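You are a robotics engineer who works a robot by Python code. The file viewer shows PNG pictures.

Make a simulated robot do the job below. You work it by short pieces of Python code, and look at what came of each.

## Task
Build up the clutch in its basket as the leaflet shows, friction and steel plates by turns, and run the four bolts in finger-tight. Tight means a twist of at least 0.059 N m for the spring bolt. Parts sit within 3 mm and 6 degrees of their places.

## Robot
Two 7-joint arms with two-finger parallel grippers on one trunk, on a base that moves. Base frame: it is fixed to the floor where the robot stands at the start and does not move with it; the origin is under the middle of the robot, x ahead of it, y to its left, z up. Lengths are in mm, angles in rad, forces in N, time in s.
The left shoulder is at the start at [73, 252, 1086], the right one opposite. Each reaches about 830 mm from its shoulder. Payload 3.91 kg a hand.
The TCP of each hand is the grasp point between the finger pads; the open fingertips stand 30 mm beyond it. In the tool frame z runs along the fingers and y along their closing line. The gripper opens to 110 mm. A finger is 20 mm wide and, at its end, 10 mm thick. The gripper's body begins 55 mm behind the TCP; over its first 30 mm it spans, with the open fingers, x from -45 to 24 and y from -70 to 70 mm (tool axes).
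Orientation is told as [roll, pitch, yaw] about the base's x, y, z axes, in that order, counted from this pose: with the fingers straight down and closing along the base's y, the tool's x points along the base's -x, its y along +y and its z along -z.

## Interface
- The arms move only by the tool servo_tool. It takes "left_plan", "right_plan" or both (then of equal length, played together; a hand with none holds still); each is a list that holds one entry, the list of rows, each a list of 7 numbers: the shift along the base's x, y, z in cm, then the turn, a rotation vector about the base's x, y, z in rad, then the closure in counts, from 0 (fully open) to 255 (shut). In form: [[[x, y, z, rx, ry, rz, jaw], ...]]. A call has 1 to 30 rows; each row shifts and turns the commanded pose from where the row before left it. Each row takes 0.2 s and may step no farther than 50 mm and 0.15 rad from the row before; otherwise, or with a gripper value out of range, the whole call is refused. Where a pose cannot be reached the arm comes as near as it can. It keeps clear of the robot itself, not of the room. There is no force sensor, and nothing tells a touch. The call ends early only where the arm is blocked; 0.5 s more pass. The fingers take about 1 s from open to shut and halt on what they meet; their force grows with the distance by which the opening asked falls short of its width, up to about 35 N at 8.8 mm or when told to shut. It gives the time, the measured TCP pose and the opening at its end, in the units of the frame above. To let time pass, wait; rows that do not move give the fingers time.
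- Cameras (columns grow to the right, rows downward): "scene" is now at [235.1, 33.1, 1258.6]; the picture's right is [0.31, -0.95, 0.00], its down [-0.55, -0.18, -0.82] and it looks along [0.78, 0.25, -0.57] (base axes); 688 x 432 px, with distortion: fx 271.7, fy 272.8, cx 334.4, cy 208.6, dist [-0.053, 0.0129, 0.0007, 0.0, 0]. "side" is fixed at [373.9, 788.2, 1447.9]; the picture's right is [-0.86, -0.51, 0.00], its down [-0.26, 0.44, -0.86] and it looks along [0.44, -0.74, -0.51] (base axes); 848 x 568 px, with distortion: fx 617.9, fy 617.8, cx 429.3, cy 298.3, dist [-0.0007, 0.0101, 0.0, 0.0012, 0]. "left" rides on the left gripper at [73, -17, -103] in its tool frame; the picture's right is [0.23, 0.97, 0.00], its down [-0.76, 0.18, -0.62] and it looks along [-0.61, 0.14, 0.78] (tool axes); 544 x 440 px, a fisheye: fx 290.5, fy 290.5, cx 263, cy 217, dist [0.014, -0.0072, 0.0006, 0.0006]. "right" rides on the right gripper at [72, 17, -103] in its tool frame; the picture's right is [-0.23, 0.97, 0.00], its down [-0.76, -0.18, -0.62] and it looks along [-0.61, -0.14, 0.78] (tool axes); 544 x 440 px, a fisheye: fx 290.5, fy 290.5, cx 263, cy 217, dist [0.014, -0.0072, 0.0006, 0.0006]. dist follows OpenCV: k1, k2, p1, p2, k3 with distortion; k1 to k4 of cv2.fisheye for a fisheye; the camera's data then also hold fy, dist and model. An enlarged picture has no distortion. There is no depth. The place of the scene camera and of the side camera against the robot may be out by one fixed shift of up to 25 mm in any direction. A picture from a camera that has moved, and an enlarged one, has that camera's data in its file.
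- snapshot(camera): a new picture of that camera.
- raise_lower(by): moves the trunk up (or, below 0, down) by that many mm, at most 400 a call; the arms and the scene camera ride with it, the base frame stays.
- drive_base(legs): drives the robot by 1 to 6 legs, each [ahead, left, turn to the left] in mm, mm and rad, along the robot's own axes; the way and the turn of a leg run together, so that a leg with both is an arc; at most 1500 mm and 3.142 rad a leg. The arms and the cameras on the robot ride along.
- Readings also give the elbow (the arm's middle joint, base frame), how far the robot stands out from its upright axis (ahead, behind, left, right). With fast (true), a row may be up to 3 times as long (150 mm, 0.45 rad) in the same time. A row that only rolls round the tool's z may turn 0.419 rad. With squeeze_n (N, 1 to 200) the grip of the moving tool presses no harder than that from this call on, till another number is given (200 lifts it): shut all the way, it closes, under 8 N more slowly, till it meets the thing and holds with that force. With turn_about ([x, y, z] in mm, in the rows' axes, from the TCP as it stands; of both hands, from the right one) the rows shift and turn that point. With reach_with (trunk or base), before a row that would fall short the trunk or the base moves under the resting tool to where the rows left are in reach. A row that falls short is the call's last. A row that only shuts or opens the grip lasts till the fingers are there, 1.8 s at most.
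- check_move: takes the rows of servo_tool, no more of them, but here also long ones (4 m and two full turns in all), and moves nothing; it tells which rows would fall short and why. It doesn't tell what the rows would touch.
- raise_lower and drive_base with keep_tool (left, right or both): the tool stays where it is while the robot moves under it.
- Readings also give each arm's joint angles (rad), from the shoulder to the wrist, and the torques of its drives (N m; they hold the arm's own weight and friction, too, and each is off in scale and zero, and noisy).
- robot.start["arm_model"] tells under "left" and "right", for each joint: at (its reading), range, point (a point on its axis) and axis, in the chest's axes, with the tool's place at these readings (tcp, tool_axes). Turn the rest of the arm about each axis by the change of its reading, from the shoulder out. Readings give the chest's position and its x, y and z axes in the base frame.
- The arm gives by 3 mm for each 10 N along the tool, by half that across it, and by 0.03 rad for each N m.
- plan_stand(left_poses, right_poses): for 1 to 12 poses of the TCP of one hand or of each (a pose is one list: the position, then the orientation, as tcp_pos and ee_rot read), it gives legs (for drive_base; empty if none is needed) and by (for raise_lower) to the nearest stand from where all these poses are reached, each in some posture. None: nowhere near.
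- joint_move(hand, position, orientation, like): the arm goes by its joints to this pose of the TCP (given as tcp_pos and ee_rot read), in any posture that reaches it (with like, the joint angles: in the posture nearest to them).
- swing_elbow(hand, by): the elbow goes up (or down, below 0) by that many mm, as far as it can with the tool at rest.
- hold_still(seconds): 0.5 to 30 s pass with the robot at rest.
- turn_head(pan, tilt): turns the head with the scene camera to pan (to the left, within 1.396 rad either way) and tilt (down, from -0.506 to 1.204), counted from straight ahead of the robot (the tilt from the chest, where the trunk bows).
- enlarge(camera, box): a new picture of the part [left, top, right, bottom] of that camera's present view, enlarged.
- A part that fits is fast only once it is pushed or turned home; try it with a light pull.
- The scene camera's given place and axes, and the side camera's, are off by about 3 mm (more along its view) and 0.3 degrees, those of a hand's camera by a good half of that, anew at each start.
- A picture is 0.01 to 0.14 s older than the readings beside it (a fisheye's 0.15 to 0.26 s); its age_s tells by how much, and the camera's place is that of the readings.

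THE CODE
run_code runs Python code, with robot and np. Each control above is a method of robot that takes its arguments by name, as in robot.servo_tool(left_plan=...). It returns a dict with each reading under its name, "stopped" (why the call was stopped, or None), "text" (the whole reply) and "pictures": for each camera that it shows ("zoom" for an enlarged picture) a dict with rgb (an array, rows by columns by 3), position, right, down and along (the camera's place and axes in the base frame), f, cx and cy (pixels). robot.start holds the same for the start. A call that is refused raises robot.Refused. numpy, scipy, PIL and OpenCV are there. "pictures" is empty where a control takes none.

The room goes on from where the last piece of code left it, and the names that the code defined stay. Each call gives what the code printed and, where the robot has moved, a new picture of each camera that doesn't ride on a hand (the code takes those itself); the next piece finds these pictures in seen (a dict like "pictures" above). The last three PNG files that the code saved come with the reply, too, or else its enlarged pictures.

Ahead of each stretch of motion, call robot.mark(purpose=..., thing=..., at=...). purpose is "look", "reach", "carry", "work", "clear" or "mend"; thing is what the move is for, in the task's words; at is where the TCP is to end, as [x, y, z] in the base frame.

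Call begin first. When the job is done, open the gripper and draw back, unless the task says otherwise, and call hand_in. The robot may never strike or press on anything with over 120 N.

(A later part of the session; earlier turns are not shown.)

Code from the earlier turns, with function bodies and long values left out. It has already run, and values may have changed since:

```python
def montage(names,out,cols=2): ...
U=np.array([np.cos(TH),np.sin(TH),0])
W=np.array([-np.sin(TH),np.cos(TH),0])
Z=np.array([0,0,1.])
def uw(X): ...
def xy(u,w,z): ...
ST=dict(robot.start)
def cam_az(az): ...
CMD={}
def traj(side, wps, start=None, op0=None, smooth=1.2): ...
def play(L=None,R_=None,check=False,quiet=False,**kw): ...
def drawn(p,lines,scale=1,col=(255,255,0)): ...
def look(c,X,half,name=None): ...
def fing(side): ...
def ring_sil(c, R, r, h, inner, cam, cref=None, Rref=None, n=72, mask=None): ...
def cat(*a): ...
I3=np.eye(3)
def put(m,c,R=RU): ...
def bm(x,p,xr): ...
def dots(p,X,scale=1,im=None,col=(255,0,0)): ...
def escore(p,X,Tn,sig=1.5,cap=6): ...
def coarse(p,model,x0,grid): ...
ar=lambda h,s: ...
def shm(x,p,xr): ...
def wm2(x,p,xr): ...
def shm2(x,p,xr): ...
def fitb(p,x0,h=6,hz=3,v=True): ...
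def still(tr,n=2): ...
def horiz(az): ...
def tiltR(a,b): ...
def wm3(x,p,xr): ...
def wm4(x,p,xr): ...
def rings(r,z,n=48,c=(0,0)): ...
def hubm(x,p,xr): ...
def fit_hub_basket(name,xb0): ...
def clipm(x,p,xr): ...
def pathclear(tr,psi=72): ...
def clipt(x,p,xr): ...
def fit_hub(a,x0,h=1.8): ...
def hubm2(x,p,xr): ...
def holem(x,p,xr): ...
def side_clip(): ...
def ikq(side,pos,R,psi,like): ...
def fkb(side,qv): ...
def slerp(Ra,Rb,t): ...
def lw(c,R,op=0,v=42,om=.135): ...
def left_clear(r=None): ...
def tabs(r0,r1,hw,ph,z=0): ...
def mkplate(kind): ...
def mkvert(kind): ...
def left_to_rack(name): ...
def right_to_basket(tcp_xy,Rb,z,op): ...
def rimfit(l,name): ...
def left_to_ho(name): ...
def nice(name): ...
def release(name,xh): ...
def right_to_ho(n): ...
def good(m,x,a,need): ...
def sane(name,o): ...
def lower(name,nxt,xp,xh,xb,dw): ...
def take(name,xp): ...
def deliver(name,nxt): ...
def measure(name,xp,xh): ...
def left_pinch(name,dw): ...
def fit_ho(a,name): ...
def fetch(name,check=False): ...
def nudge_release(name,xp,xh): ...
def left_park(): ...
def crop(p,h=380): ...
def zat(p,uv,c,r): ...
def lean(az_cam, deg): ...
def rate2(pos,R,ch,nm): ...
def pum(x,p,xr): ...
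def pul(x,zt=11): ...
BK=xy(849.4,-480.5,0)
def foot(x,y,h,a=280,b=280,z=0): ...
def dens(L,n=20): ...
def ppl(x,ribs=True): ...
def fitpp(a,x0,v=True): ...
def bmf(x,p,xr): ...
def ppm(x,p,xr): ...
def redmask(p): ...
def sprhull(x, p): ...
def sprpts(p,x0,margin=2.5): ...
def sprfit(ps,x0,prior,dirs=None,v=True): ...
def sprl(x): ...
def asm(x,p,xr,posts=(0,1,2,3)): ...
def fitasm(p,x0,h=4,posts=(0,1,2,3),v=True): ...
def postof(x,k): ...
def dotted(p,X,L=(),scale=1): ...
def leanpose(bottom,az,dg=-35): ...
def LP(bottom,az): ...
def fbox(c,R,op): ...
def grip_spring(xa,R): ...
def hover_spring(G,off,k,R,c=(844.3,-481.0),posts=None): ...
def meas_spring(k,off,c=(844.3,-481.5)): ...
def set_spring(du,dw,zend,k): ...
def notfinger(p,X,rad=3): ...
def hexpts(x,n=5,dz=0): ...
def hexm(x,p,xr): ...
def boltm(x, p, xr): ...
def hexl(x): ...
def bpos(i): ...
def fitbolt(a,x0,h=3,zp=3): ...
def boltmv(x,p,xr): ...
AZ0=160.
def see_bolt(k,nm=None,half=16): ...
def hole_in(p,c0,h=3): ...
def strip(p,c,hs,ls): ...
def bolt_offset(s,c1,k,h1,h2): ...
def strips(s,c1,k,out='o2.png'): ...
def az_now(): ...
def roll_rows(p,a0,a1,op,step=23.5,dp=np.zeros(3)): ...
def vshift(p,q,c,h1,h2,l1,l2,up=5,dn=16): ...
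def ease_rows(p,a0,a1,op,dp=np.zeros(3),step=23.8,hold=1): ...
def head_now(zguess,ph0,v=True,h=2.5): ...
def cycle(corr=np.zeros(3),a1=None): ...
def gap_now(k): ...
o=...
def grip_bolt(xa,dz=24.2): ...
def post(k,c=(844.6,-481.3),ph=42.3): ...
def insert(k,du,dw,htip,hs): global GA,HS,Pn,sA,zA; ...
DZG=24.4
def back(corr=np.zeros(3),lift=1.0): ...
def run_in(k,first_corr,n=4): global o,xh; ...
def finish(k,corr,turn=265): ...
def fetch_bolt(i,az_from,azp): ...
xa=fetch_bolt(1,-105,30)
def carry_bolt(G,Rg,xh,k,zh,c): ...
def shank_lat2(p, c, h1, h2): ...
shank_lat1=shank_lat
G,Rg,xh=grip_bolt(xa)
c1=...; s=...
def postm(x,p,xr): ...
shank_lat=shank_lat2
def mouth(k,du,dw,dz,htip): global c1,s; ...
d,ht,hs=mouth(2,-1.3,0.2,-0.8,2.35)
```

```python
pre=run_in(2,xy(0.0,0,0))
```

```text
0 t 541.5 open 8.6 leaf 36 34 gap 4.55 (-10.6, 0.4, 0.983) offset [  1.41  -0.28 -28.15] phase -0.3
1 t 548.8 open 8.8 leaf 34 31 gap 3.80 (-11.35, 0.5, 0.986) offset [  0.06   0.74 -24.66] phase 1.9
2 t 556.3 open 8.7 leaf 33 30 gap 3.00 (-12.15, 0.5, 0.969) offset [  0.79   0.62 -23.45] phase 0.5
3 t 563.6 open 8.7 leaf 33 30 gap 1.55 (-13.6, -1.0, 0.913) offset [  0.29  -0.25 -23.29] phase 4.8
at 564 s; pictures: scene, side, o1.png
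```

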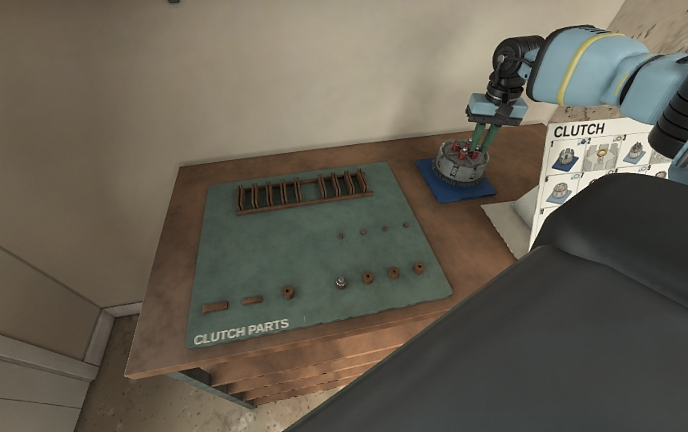

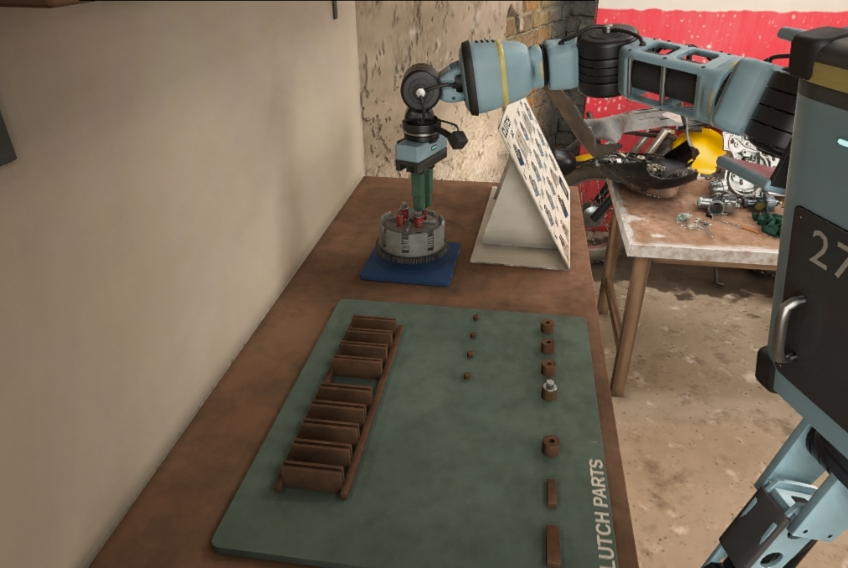

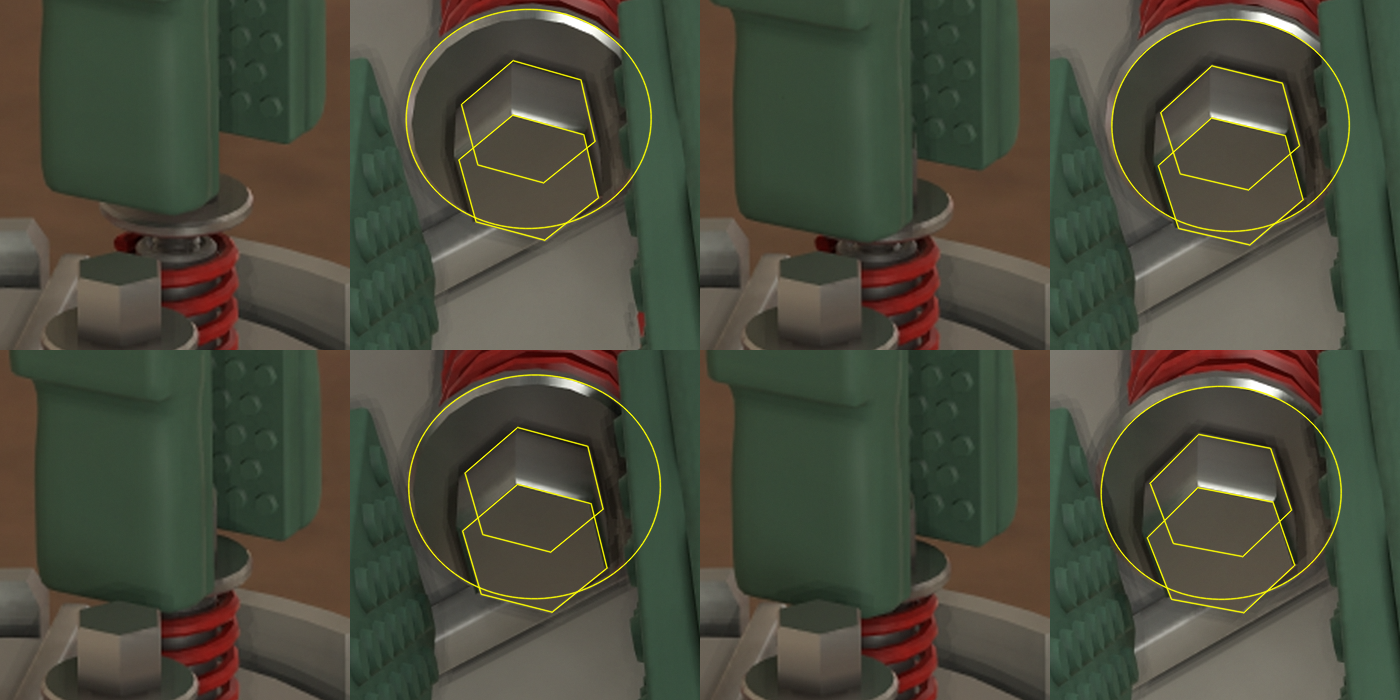

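```python
finish(2,0.8*(o+Z*DZG))
```

```text
right t 567.3 uw [ 829.79 -498.53 1019.9 ] err [ 1.91  0.33 -2.9 ] rot err(deg) [-0.51  0.08  0.2 ] open 10.2 psi 76 q [2.044, 1.311, -2.087, 1.136, -1.408, 1.384, 1.97] leaf 32
tq [11.95, -4.41, 6.32, -1.43, -0.12, 0.1, 0.19]
   fit right pts 13 found 13 inl 13 med 0.03
[ 828.13 -498.04  999.53 -171.02    9.36    9.44    8.55] head lags the hand by 24.0 deg
at 567 s; pictures: scene, side, o1.png
```

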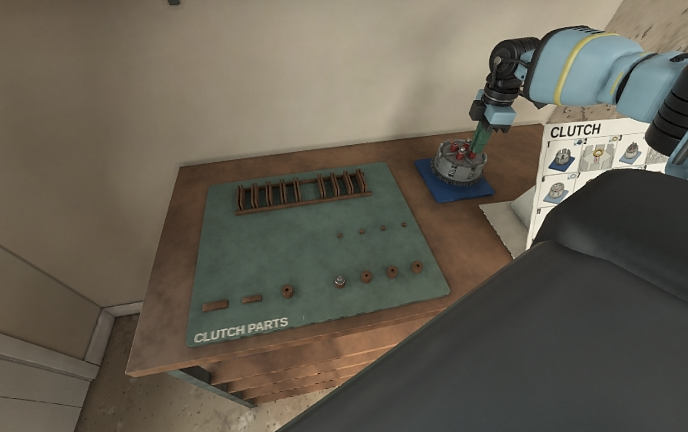

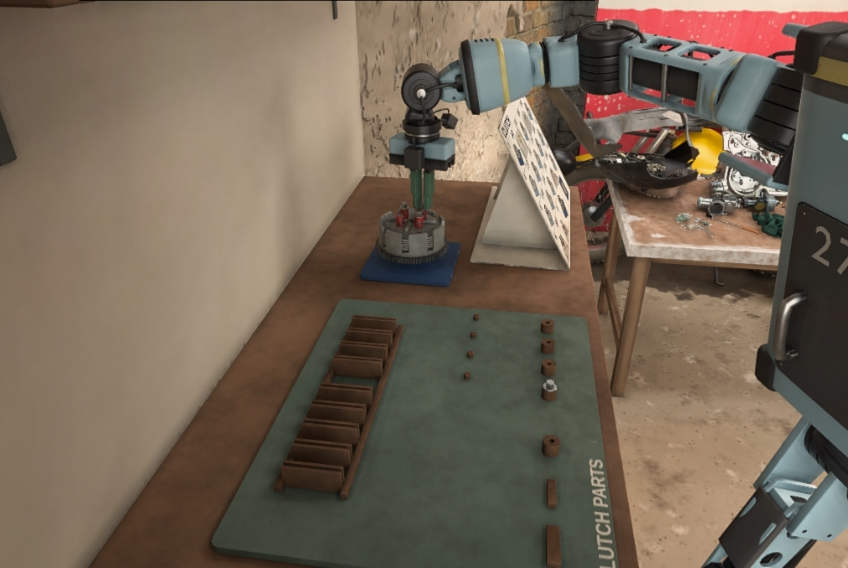

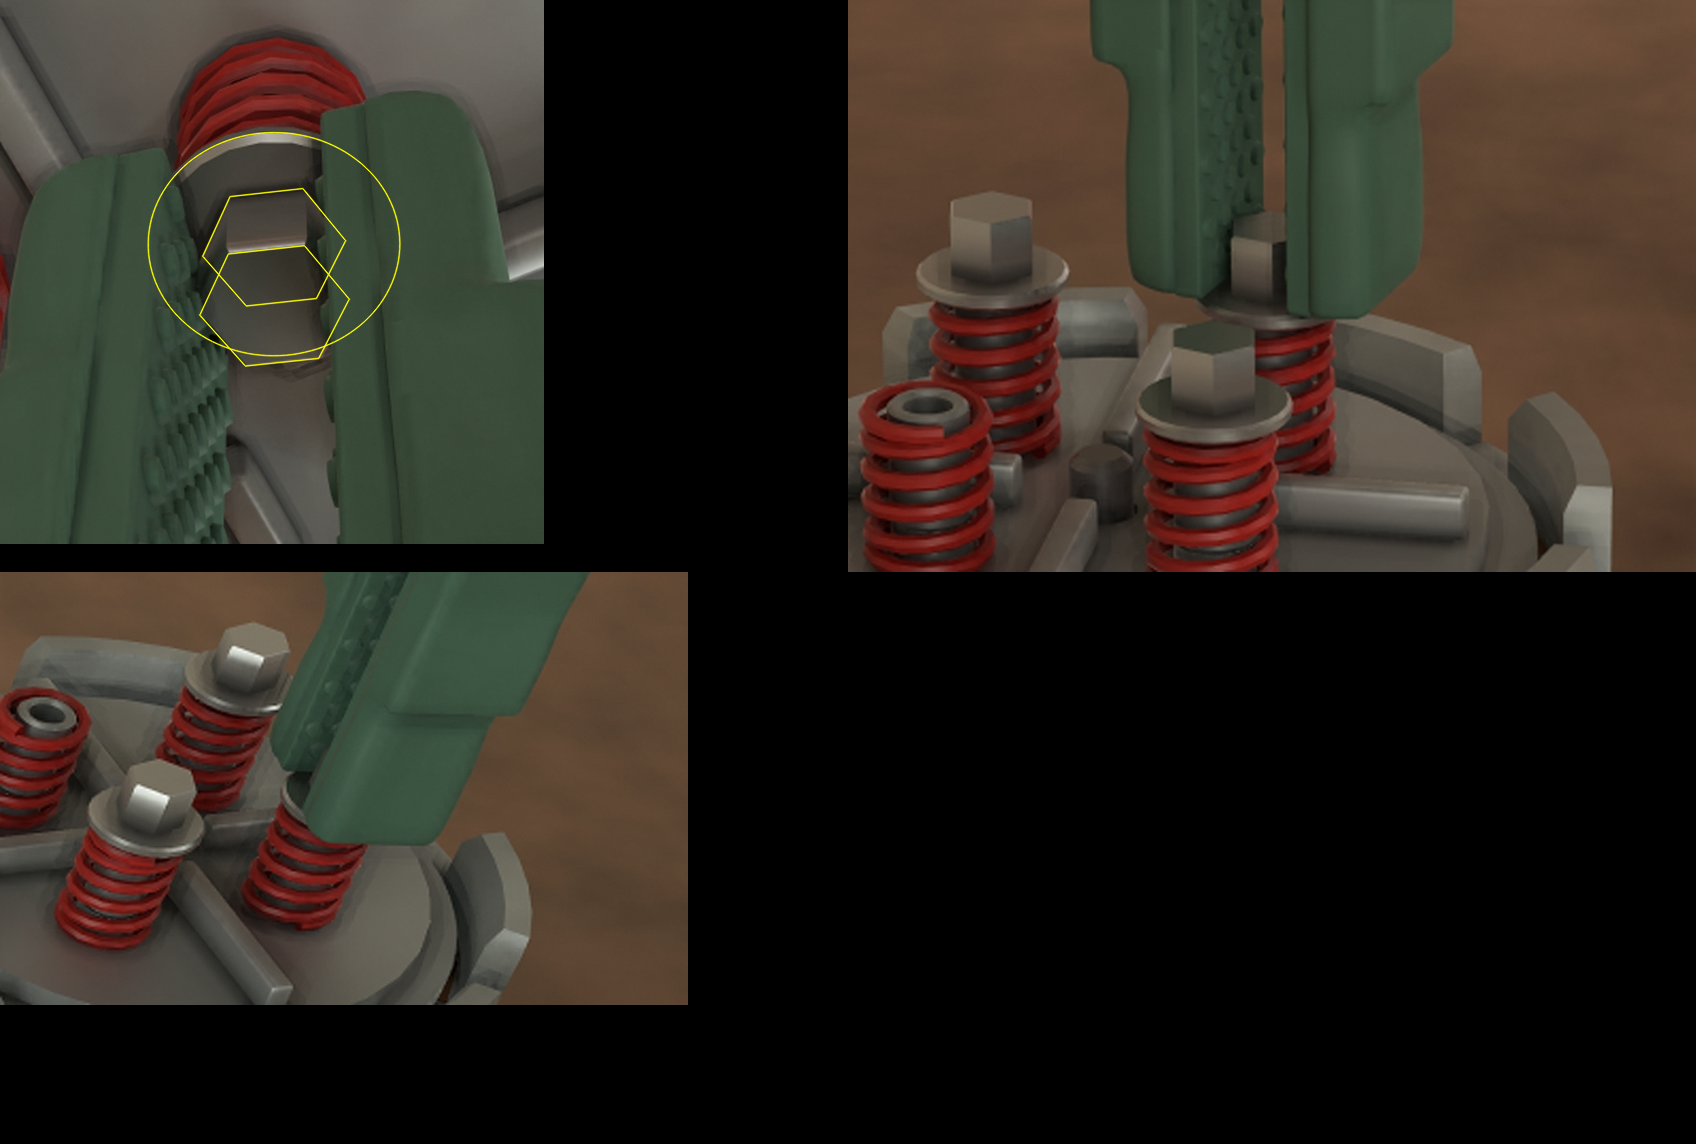

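```python
def fetch_bolt(i,az_from,azp):
    p0,R=CMD['right']; Bp=bpos(i)-W*0.6+U*2.2; Rk=cam_az(azp-0.2); f=lambda t: cam_az(az_from+(azp-az_from)*t)
    tr=traj('right',[(p0+Z*16,R,20,14),(p0+Z*27+W*14-U*4,f(.07),20,24),(xy(785,-310,1044),f(.5),24,44),(Bp+Z*992+U*25-W*14,f(.93),24,44),(Bp+Z*967,Rk,24,26),(Bp+Z*945,Rk,24,14)],op0=20)
    print(len(tr),pathclear(tr,80))
    if not play(R_=[(p0,R,20)]+tr,check=True): return
    robot.mark(purpose='clear',thing='spring bolt',at=[float(v) for v in p0+Z*25])
    play(R_=[(p0,R,20)],quiet=True); print(ST['right_opening'])
    robot.mark(purpose='reach',thing='spring bolt',at=[float(v) for v in Bp+Z*941])
    play(R_=still(tr,2))
    a=look('right',Bp+Z*913,20); sb=look('side',BK+Z*982-U*2,20,'sdone')
    xa=fitbolt(a,[*uw(Bp)[:2],917,azp-90,9.35,9.44,8.55],h=4); print(xa)
    montage([drawn(a,hexl(xa)+fing('right')),sb['rgb']],'o1.png'); return xa
xa=fetch_bolt(0,-105,30)
```

```text
22 [(34, 47), (50, 46), (51, 50), (58, 68), (69, 95), (86, 128), (102, 166), (106, 216), (100, 268), (96, 313), (90, 322)]
check 23 rows: every row is in reach
19.8
right t 573.2 uw [592.55 -94.54 942.  ] err [ 2.12  2.26 -3.  ] rot err(deg) [-0.09 -0.18 -0.18] open 23.1 psi 71 q [1.904, 0.799, -2.124, 2.234, -1.791, 1.155, 1.29] leaf 117
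   fit right pts 71 found 71 inl 64 med 0.05
[591.77 -96.95 917.89 -59.82   9.37   9.42   8.56]
at 573 s; pictures: scene, side, o1.png
```

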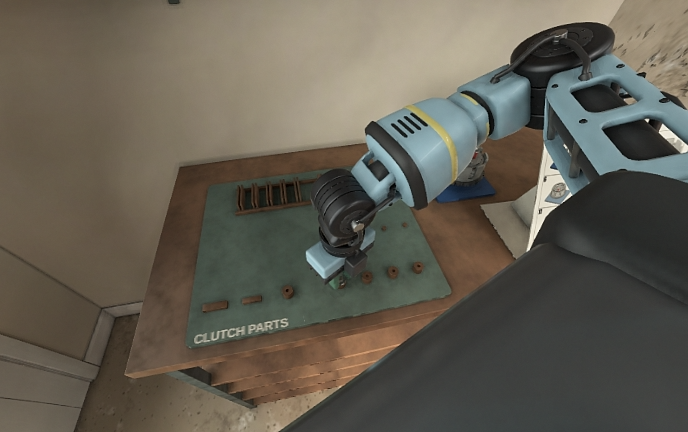

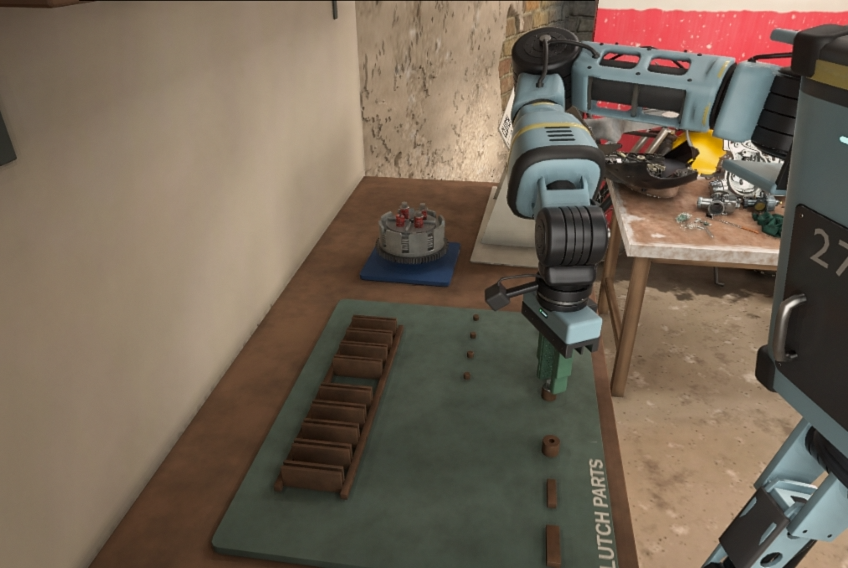

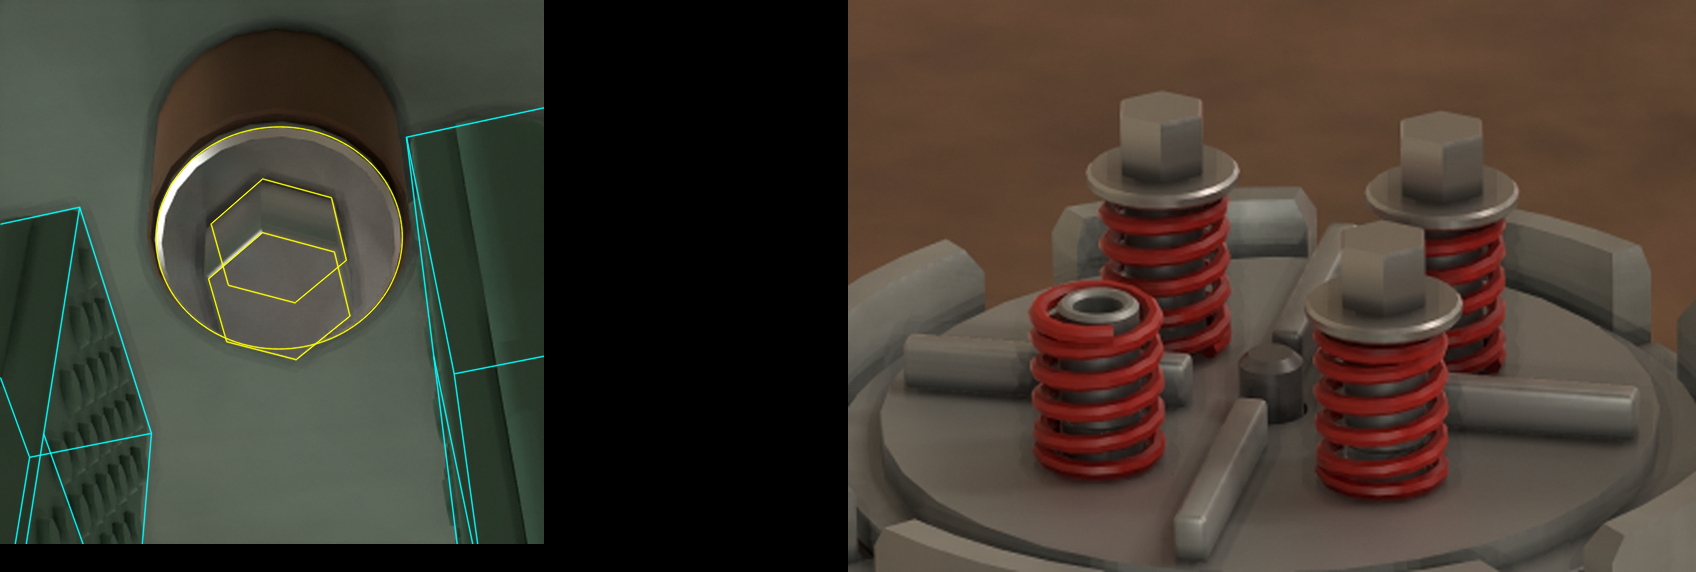

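```python
G,Rg,xh=grip_bolt(xa)
if 8.3<ST['right_opening']<9.3:
    ot=carry_bolt(G,Rg,xh,0,1040.8,c=(846.6,-482.3))
    s,c1,a,a2=see_bolt(0)
    d=bolt_offset(s,c1,0,7,11); print('tip offset',uw(d))
```

```text
right t 574.7 uw [594.52 -95.56 940.2 ] err [ 2.75  1.39 -1.89] rot err(deg) [ 0.04 -0.18 -0.09] open 8.7 psi 71 q [1.897, 0.799, -2.126, 2.225, -1.796, 1.152, 1.274] leaf 116
   fit right pts 21 found 21 inl 17 med 0.05
in hand [591.3  -97.41 918.14 -60.68   9.37   9.43   8.57] offset in tool [-0.64  0.16 23.95]
21 [(87, 131), (72, 86), (62, 80), (59, 102), (48, 95)]
check 21 rows: every row is in reach
right t 579.4 uw [ 867.65 -465.94 1036.2 ] err [ 3.22 -0.54 -4.6 ] rot err(deg) [-0.08  0.27  0.03] open 8.7 psi 73 q [2.053, 1.164, -2.098, 0.998, -1.332, 1.408, -2.656] leaf 56
  hole [ 865.55 -462.26  986.6 ] lat -0.00 width 5.80 dir [-0.98 -0.2 ]
  hole [ 866.66 -464.01  985.5 ] lat 0.65 width 5.80 dir [-0.64 -0.77]
tip offset [ 0.2  -1.02  0.  ]
at 579 s; pictures: scene, side, o1.png, o2.png
```

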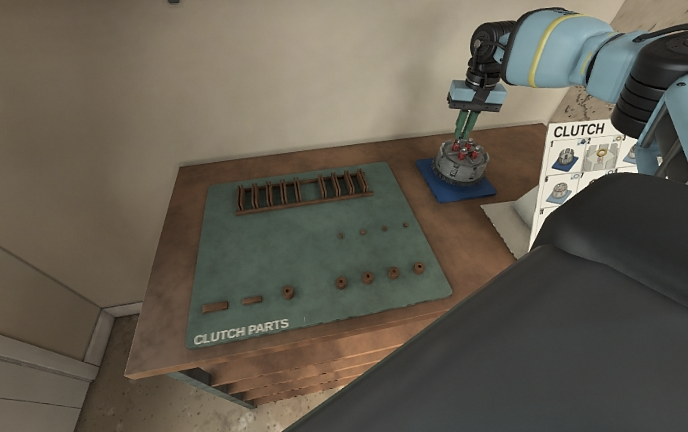

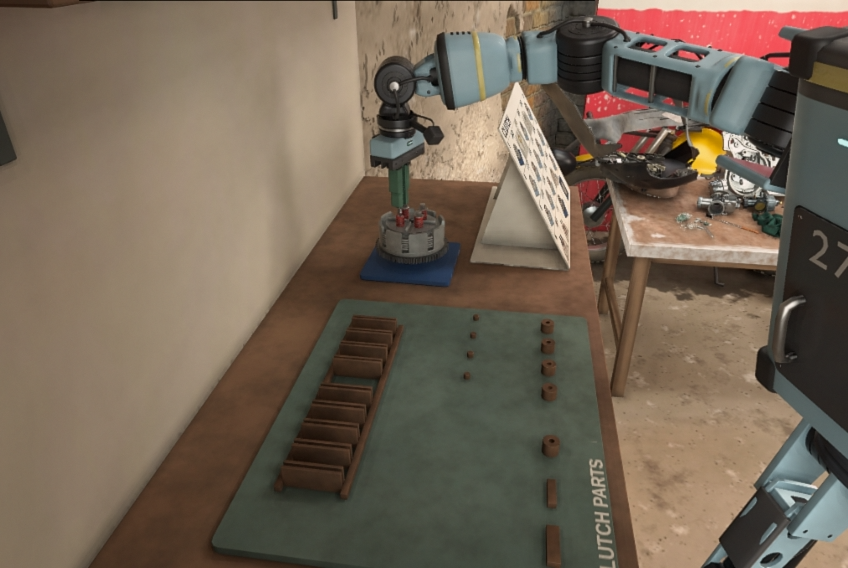

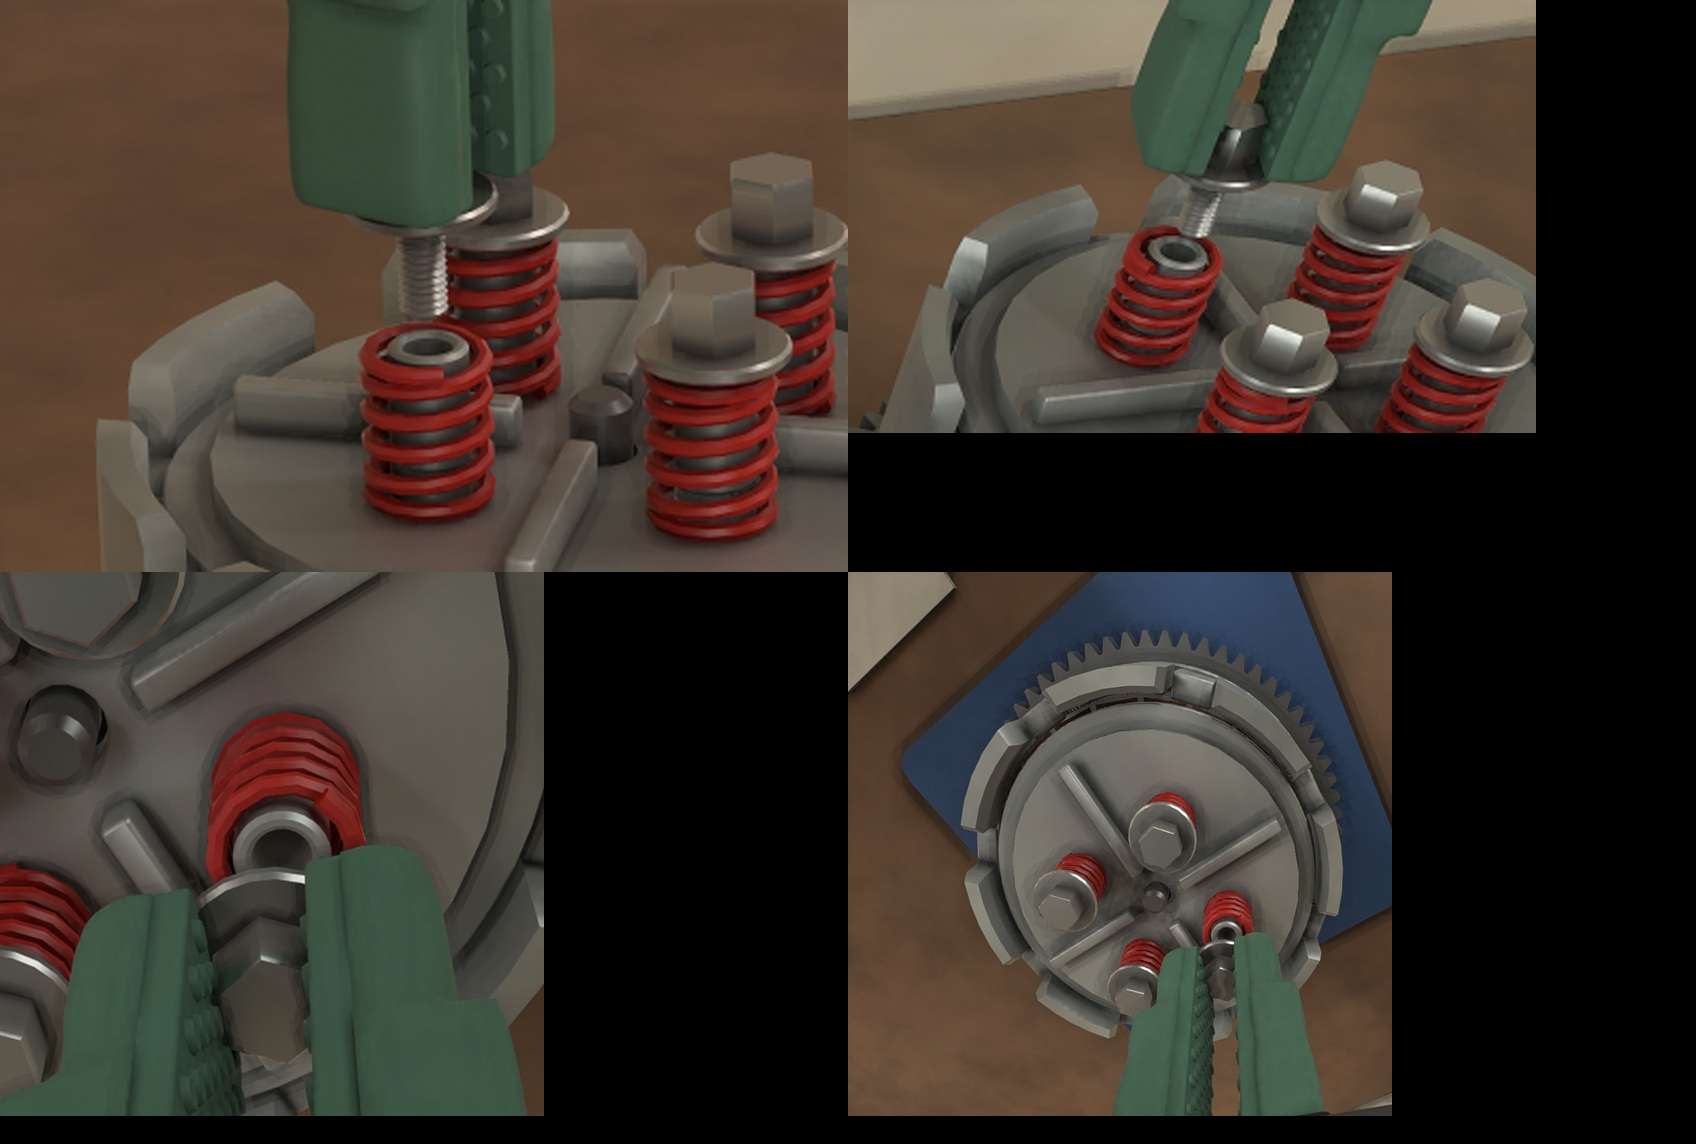

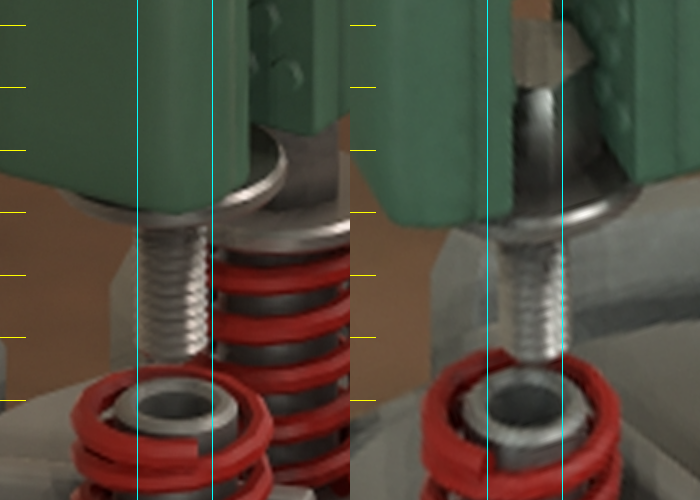

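```python
d,ht,hs=mouth(0,-0.4,1.1,-1.7,3.75)
if np.linalg.norm(d[:2])<0.7: insert(0,-0.7*d[0],-0.7*d[1],ht,hs)
```

```text
right t 580.1 uw [ 868.49 -463.37 1035.  ] err [ 4.46  0.94 -4.1 ] rot err(deg) [-0.08  0.27 -0.03] open 8.7 psi 73 q [2.047, 1.164, -2.098, 1.0, -1.332, 1.407, -2.655] leaf 54
  hole [ 865.52 -462.25  986.6 ] lat -0.55 width 5.80 dir [-0.98 -0.2 ]
  hole [ 866.5  -464.04  985.5 ] lat -0.00 width 5.80 dir [-0.64 -0.77]
tip offset [ 0.67 -0.56  0.  ] moved (-1.95, -0.3, 0.98)
at 580 s; pictures: scene, side, o2.png
```

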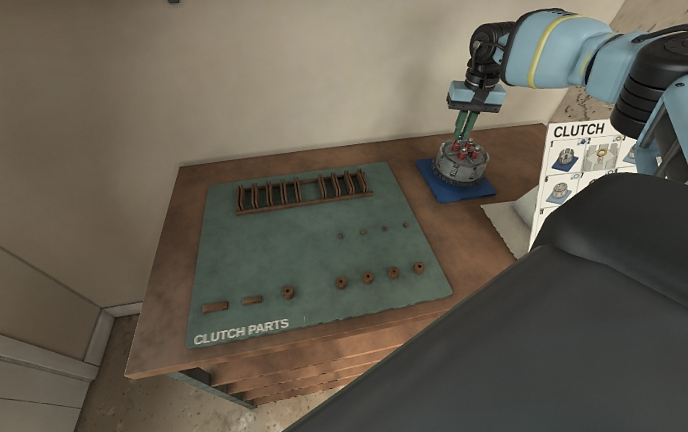

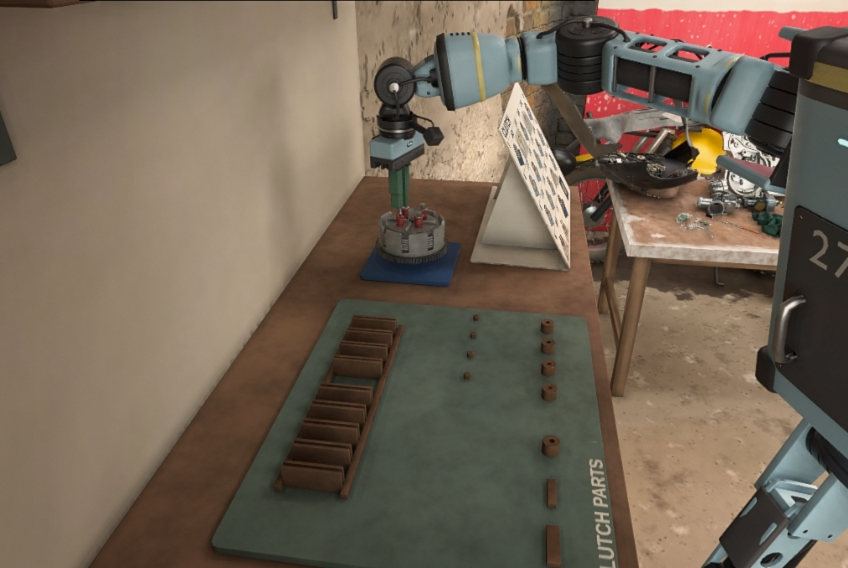

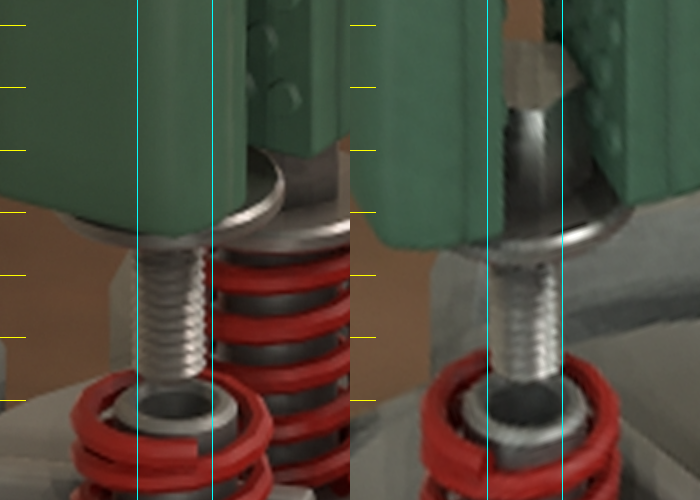

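```python
insert(0,-0.7,0.5,1.8,hs)
```

```text
right t 581.7 uw [ 868.17 -463.89 1025.6 ] err [ 4.84 -0.08 -1.25] rot err(deg) [-0.1   0.22 -0.03] open 8.7 psi 72 q [2.025, 1.166, -2.096, 1.005, -1.33, 1.381, -2.651] leaf 48
commanded -12.2 expected -9.950000000000001 finger (-10.95, 1.1, 0.988) flange (-11.0, 0.9, 0.898)
at 582 s; pictures: scene, side, o1.png
```

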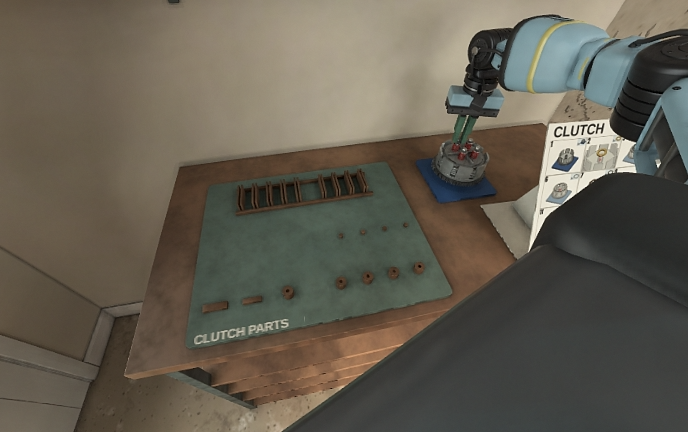

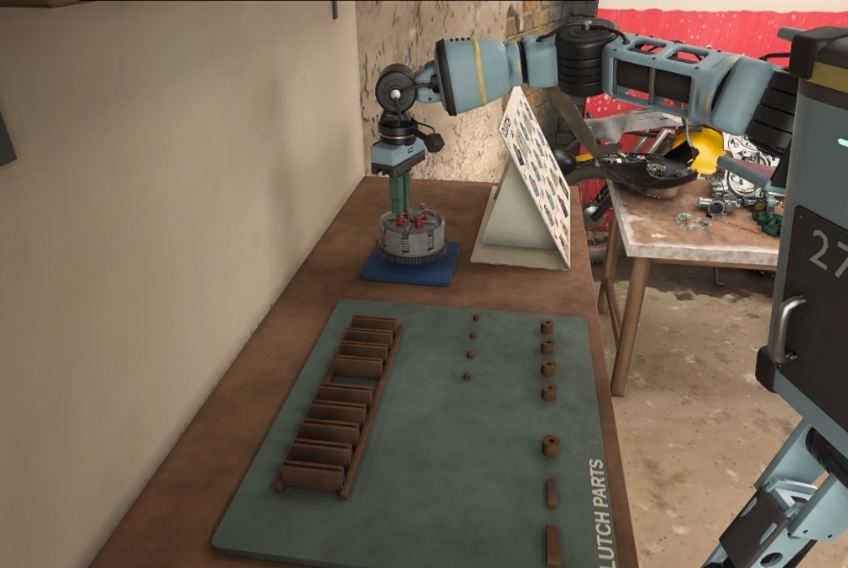

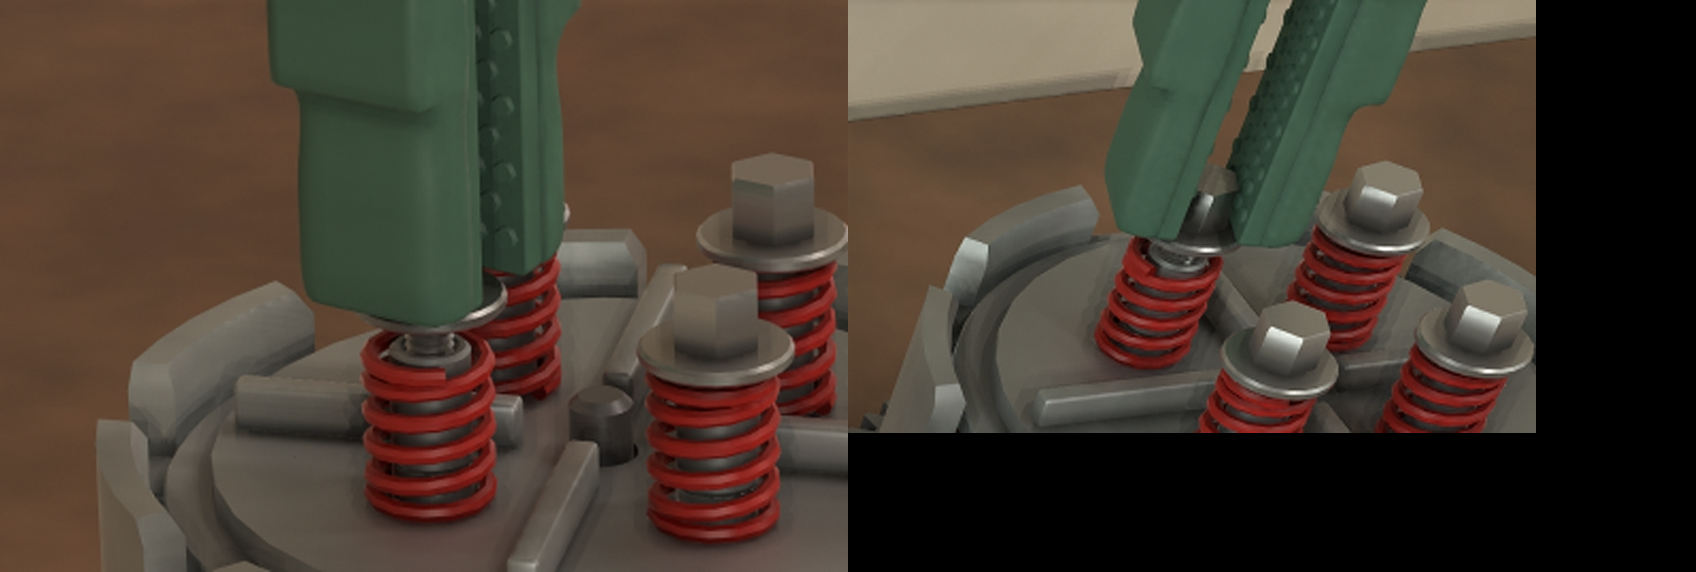

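```python
pre=run_in(0,xy(0.3,0,-0.3))
```

```text
0 t 588.7 open 8.7 leaf 49 40 gap 3.90 (-11.9, 1.2, 0.844) offset [  0.99   0.18 -26.62] phase 0.8
1 t 596.5 open 8.9 leaf 50 42 gap 3.15 (-12.65, 1.2, 0.788) offset [ -0.4   -0.09 -23.53] phase -0.3
2 t 603.9 open 8.9 leaf 49 37 gap 2.35 (-13.45, 1.0, 0.822) offset [  0.18   0.51 -23.3 ] phase 0.8
3 t 611.4 open 9.0 leaf 45 39 gap 1.55 (-14.25, 0.8, 0.835) offset [  0.47   0.82 -23.44] phase -0.2
at 611 s; pictures: scene, side, o1.png
```

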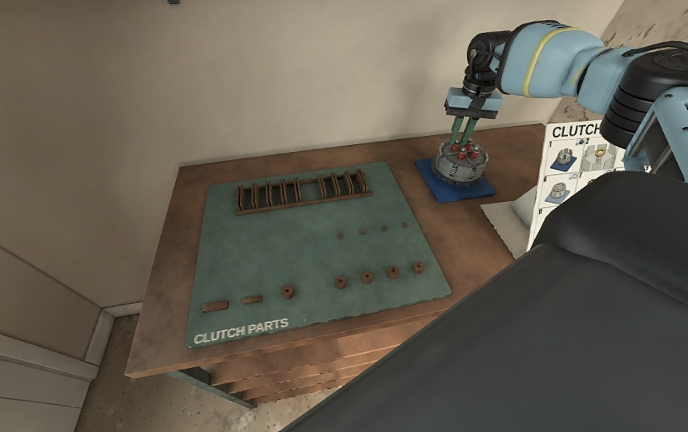

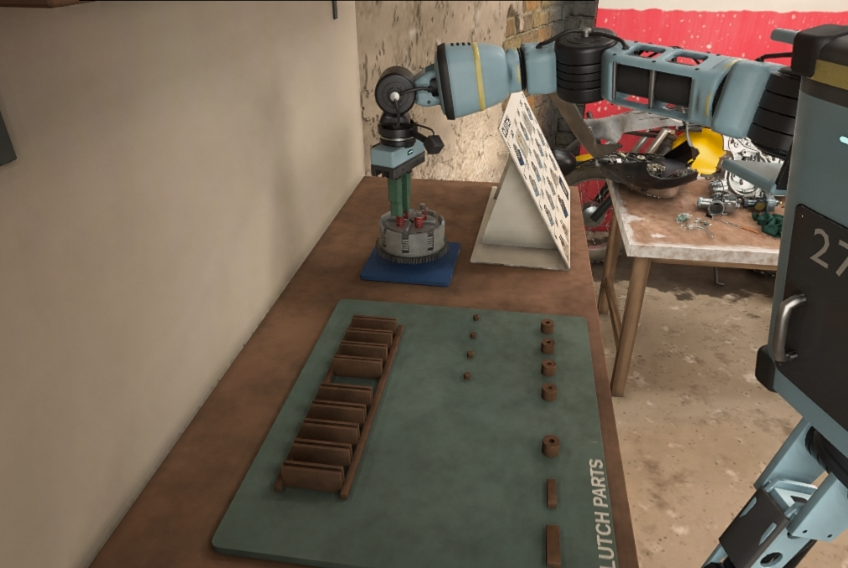

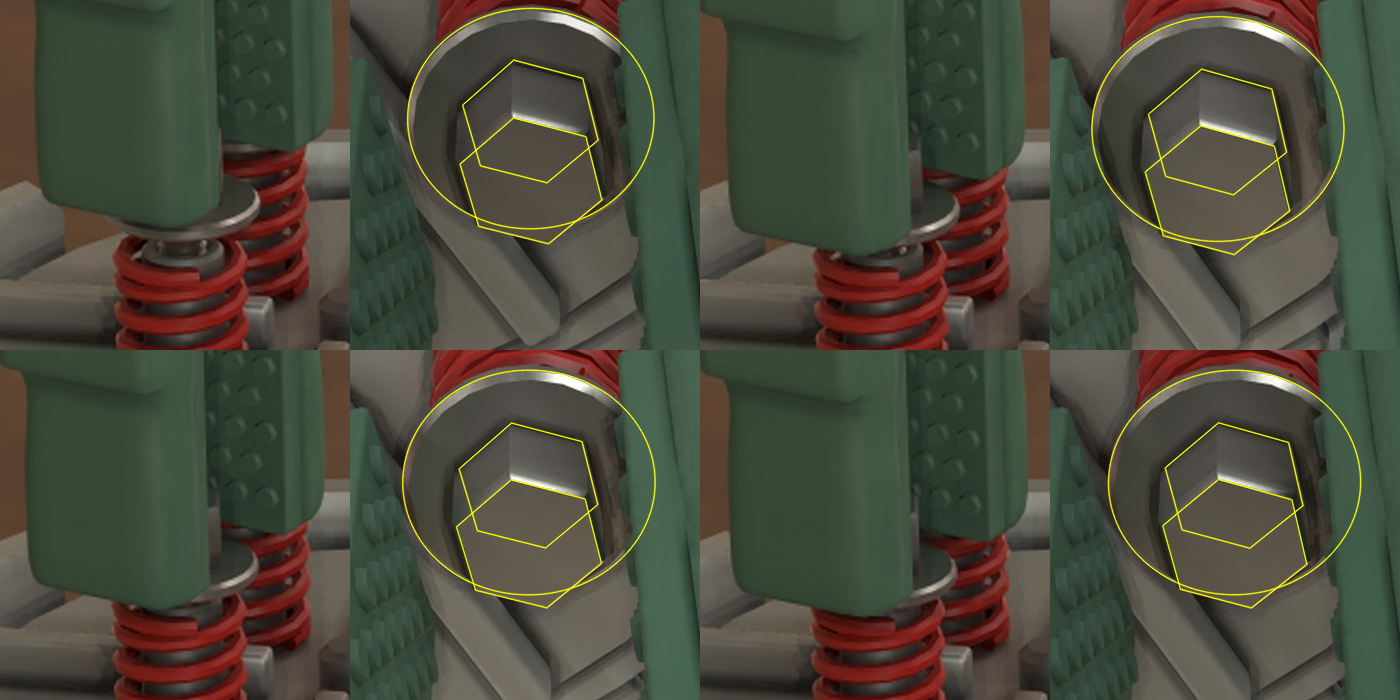

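```python
finish(0,0.8*(o+Z*DZG))
```

```text
right t 615.2 uw [ 869.11 -462.11 1021.2 ] err [ 4.42  0.68 -3.79] rot err(deg) [-0.03  0.13  0.25] open 10.0 psi 70 q [2.035, 1.154, -2.143, 1.0, -1.3, 1.354, 1.965] leaf 47
tq [13.05, -4.04, 5.57, -3.43, -0.1, 0.21, 0.11]
   fit right pts 13 found 13 inl 13 med 0.02
[ 864.41 -464.14 1000.33 -170.87    9.35    9.44    8.55] head lags the hand by 24.1 deg
at 615 s; pictures: scene, side, o1.png
```

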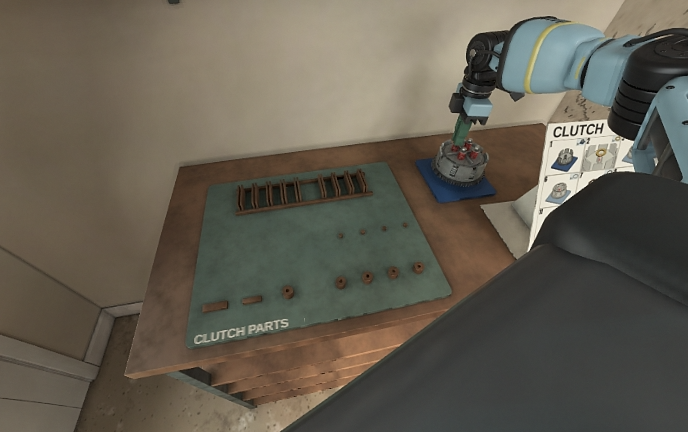

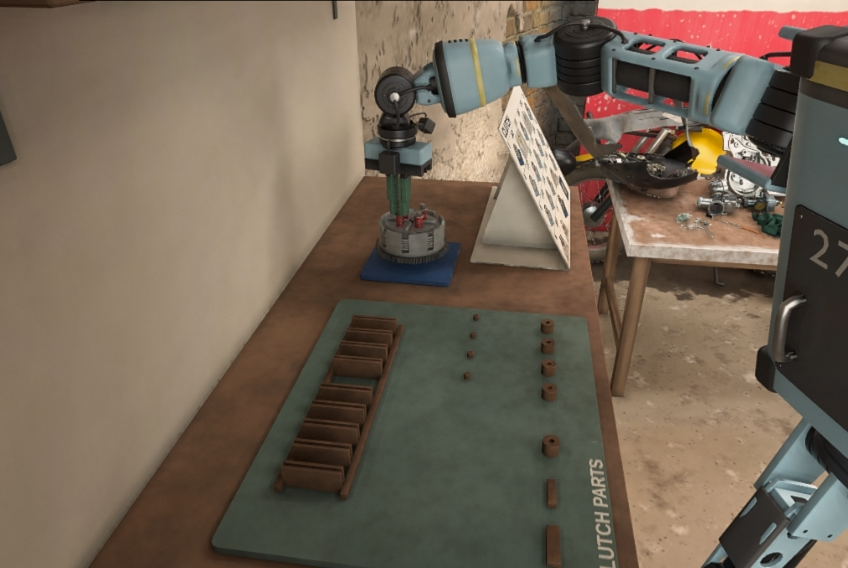

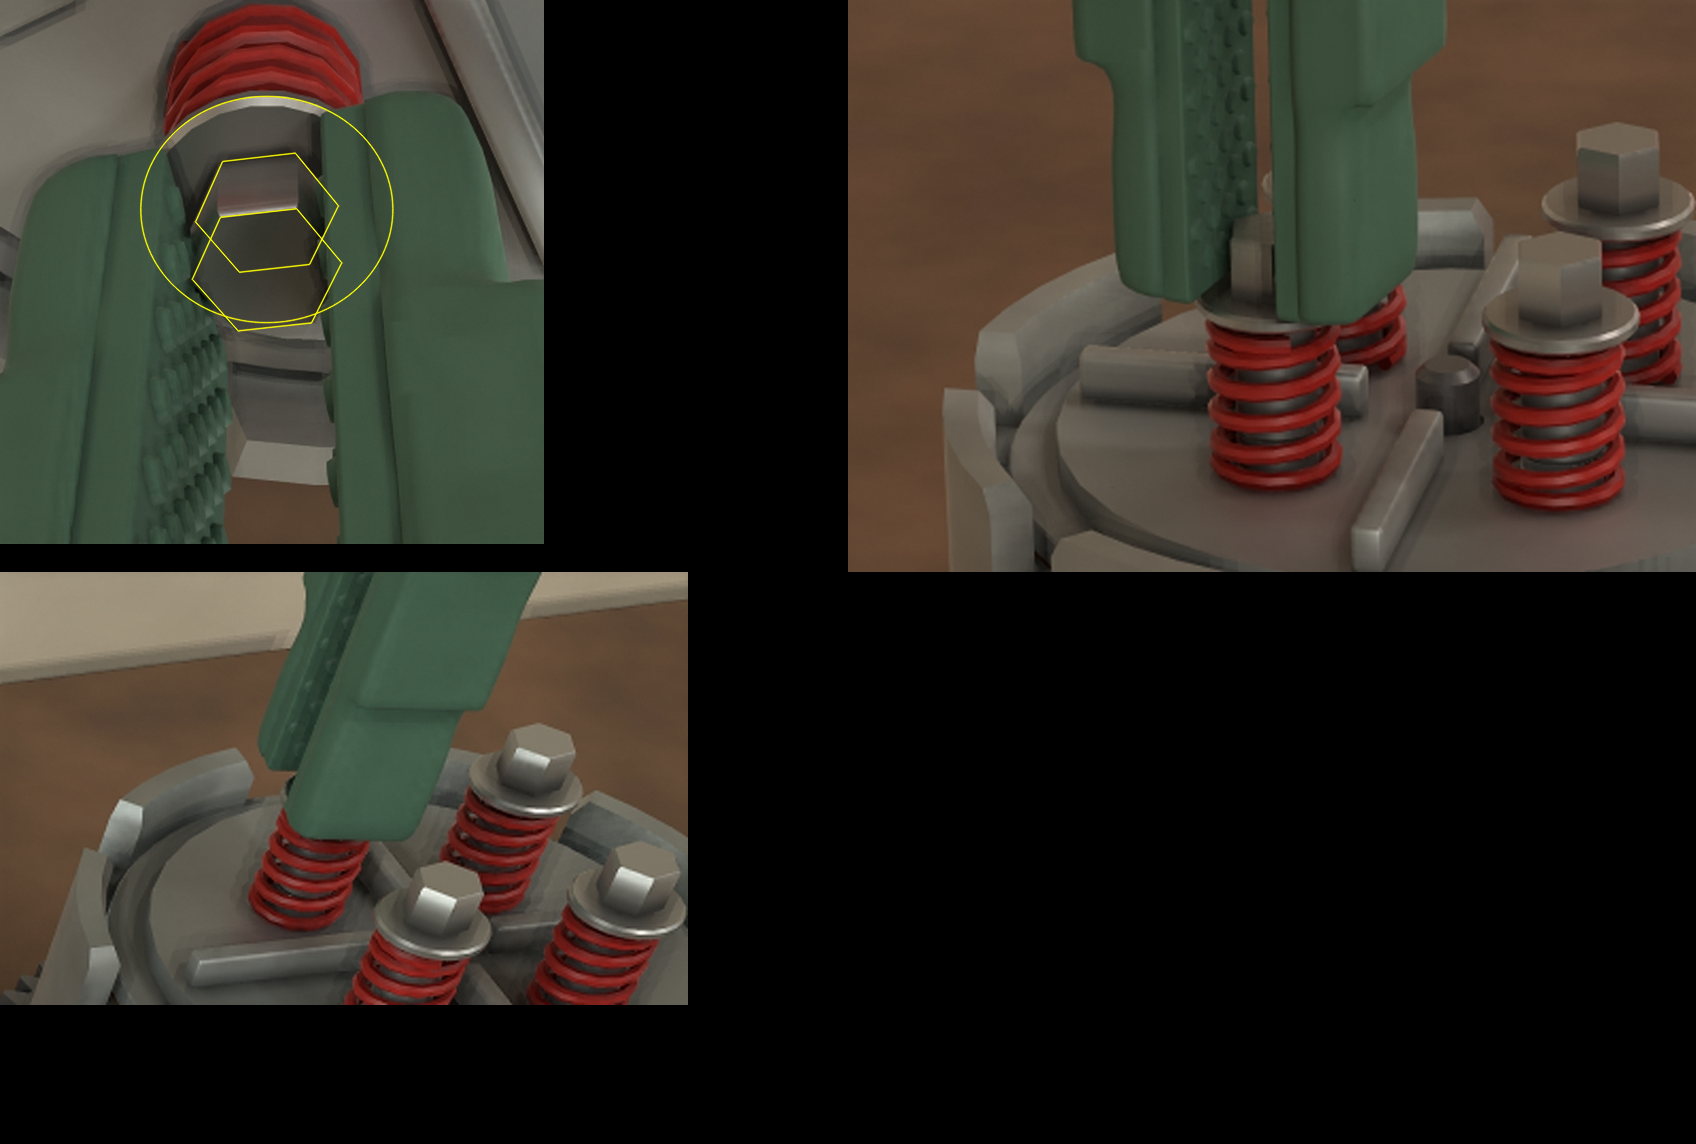

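```python
p0,R=CMD['right']; E=xy(770,-230,1085)
tr=traj('right',[(p0+Z*16,R,20,14),(p0+Z*34+W*16,R,24,26),(E,cam_az(-75),80,42)],op0=20)
print(len(tr),pathclear(tr,76))
if play(R_=[(p0,R,20)]+tr,check=True):
    robot.mark(purpose='clear',thing='spring bolt',at=[float(v) for v in E])
    play(R_=[(p0,R,20)],quiet=True); print(ST['right_opening'])
    r=play(R_=still(tr,1))
s=look('side',BK+Z*982-U*2,20,'sfin'); s2=look('side',BK+Z*950-U*2,70,'sfin2'); c1=look('scene',BK+Z*960,85,'cfin'); a=look('right',BK+Z*960,90,'rfin')
montage([s['rgb'],s2['rgb'],c1['rgb'],a['rgb']],'o1.png')
```

```text
9 [(46, 91), (70, 103), (92, 101), (125, 135), (145, 175)]
check 10 rows: every row is in reach
19.7
right t 618.0 uw [ 772.92 -229.64 1083.  ] err [ 2.92  0.36 -2.  ] rot err(deg) [-0.38 -0.34 -0.18] open 80.3 psi 77 q [2.253, 1.082, -2.101, 1.756, -1.388, 1.433, 2.265] leaf 140
at 618 s; pictures: scene, side, o1.png
```

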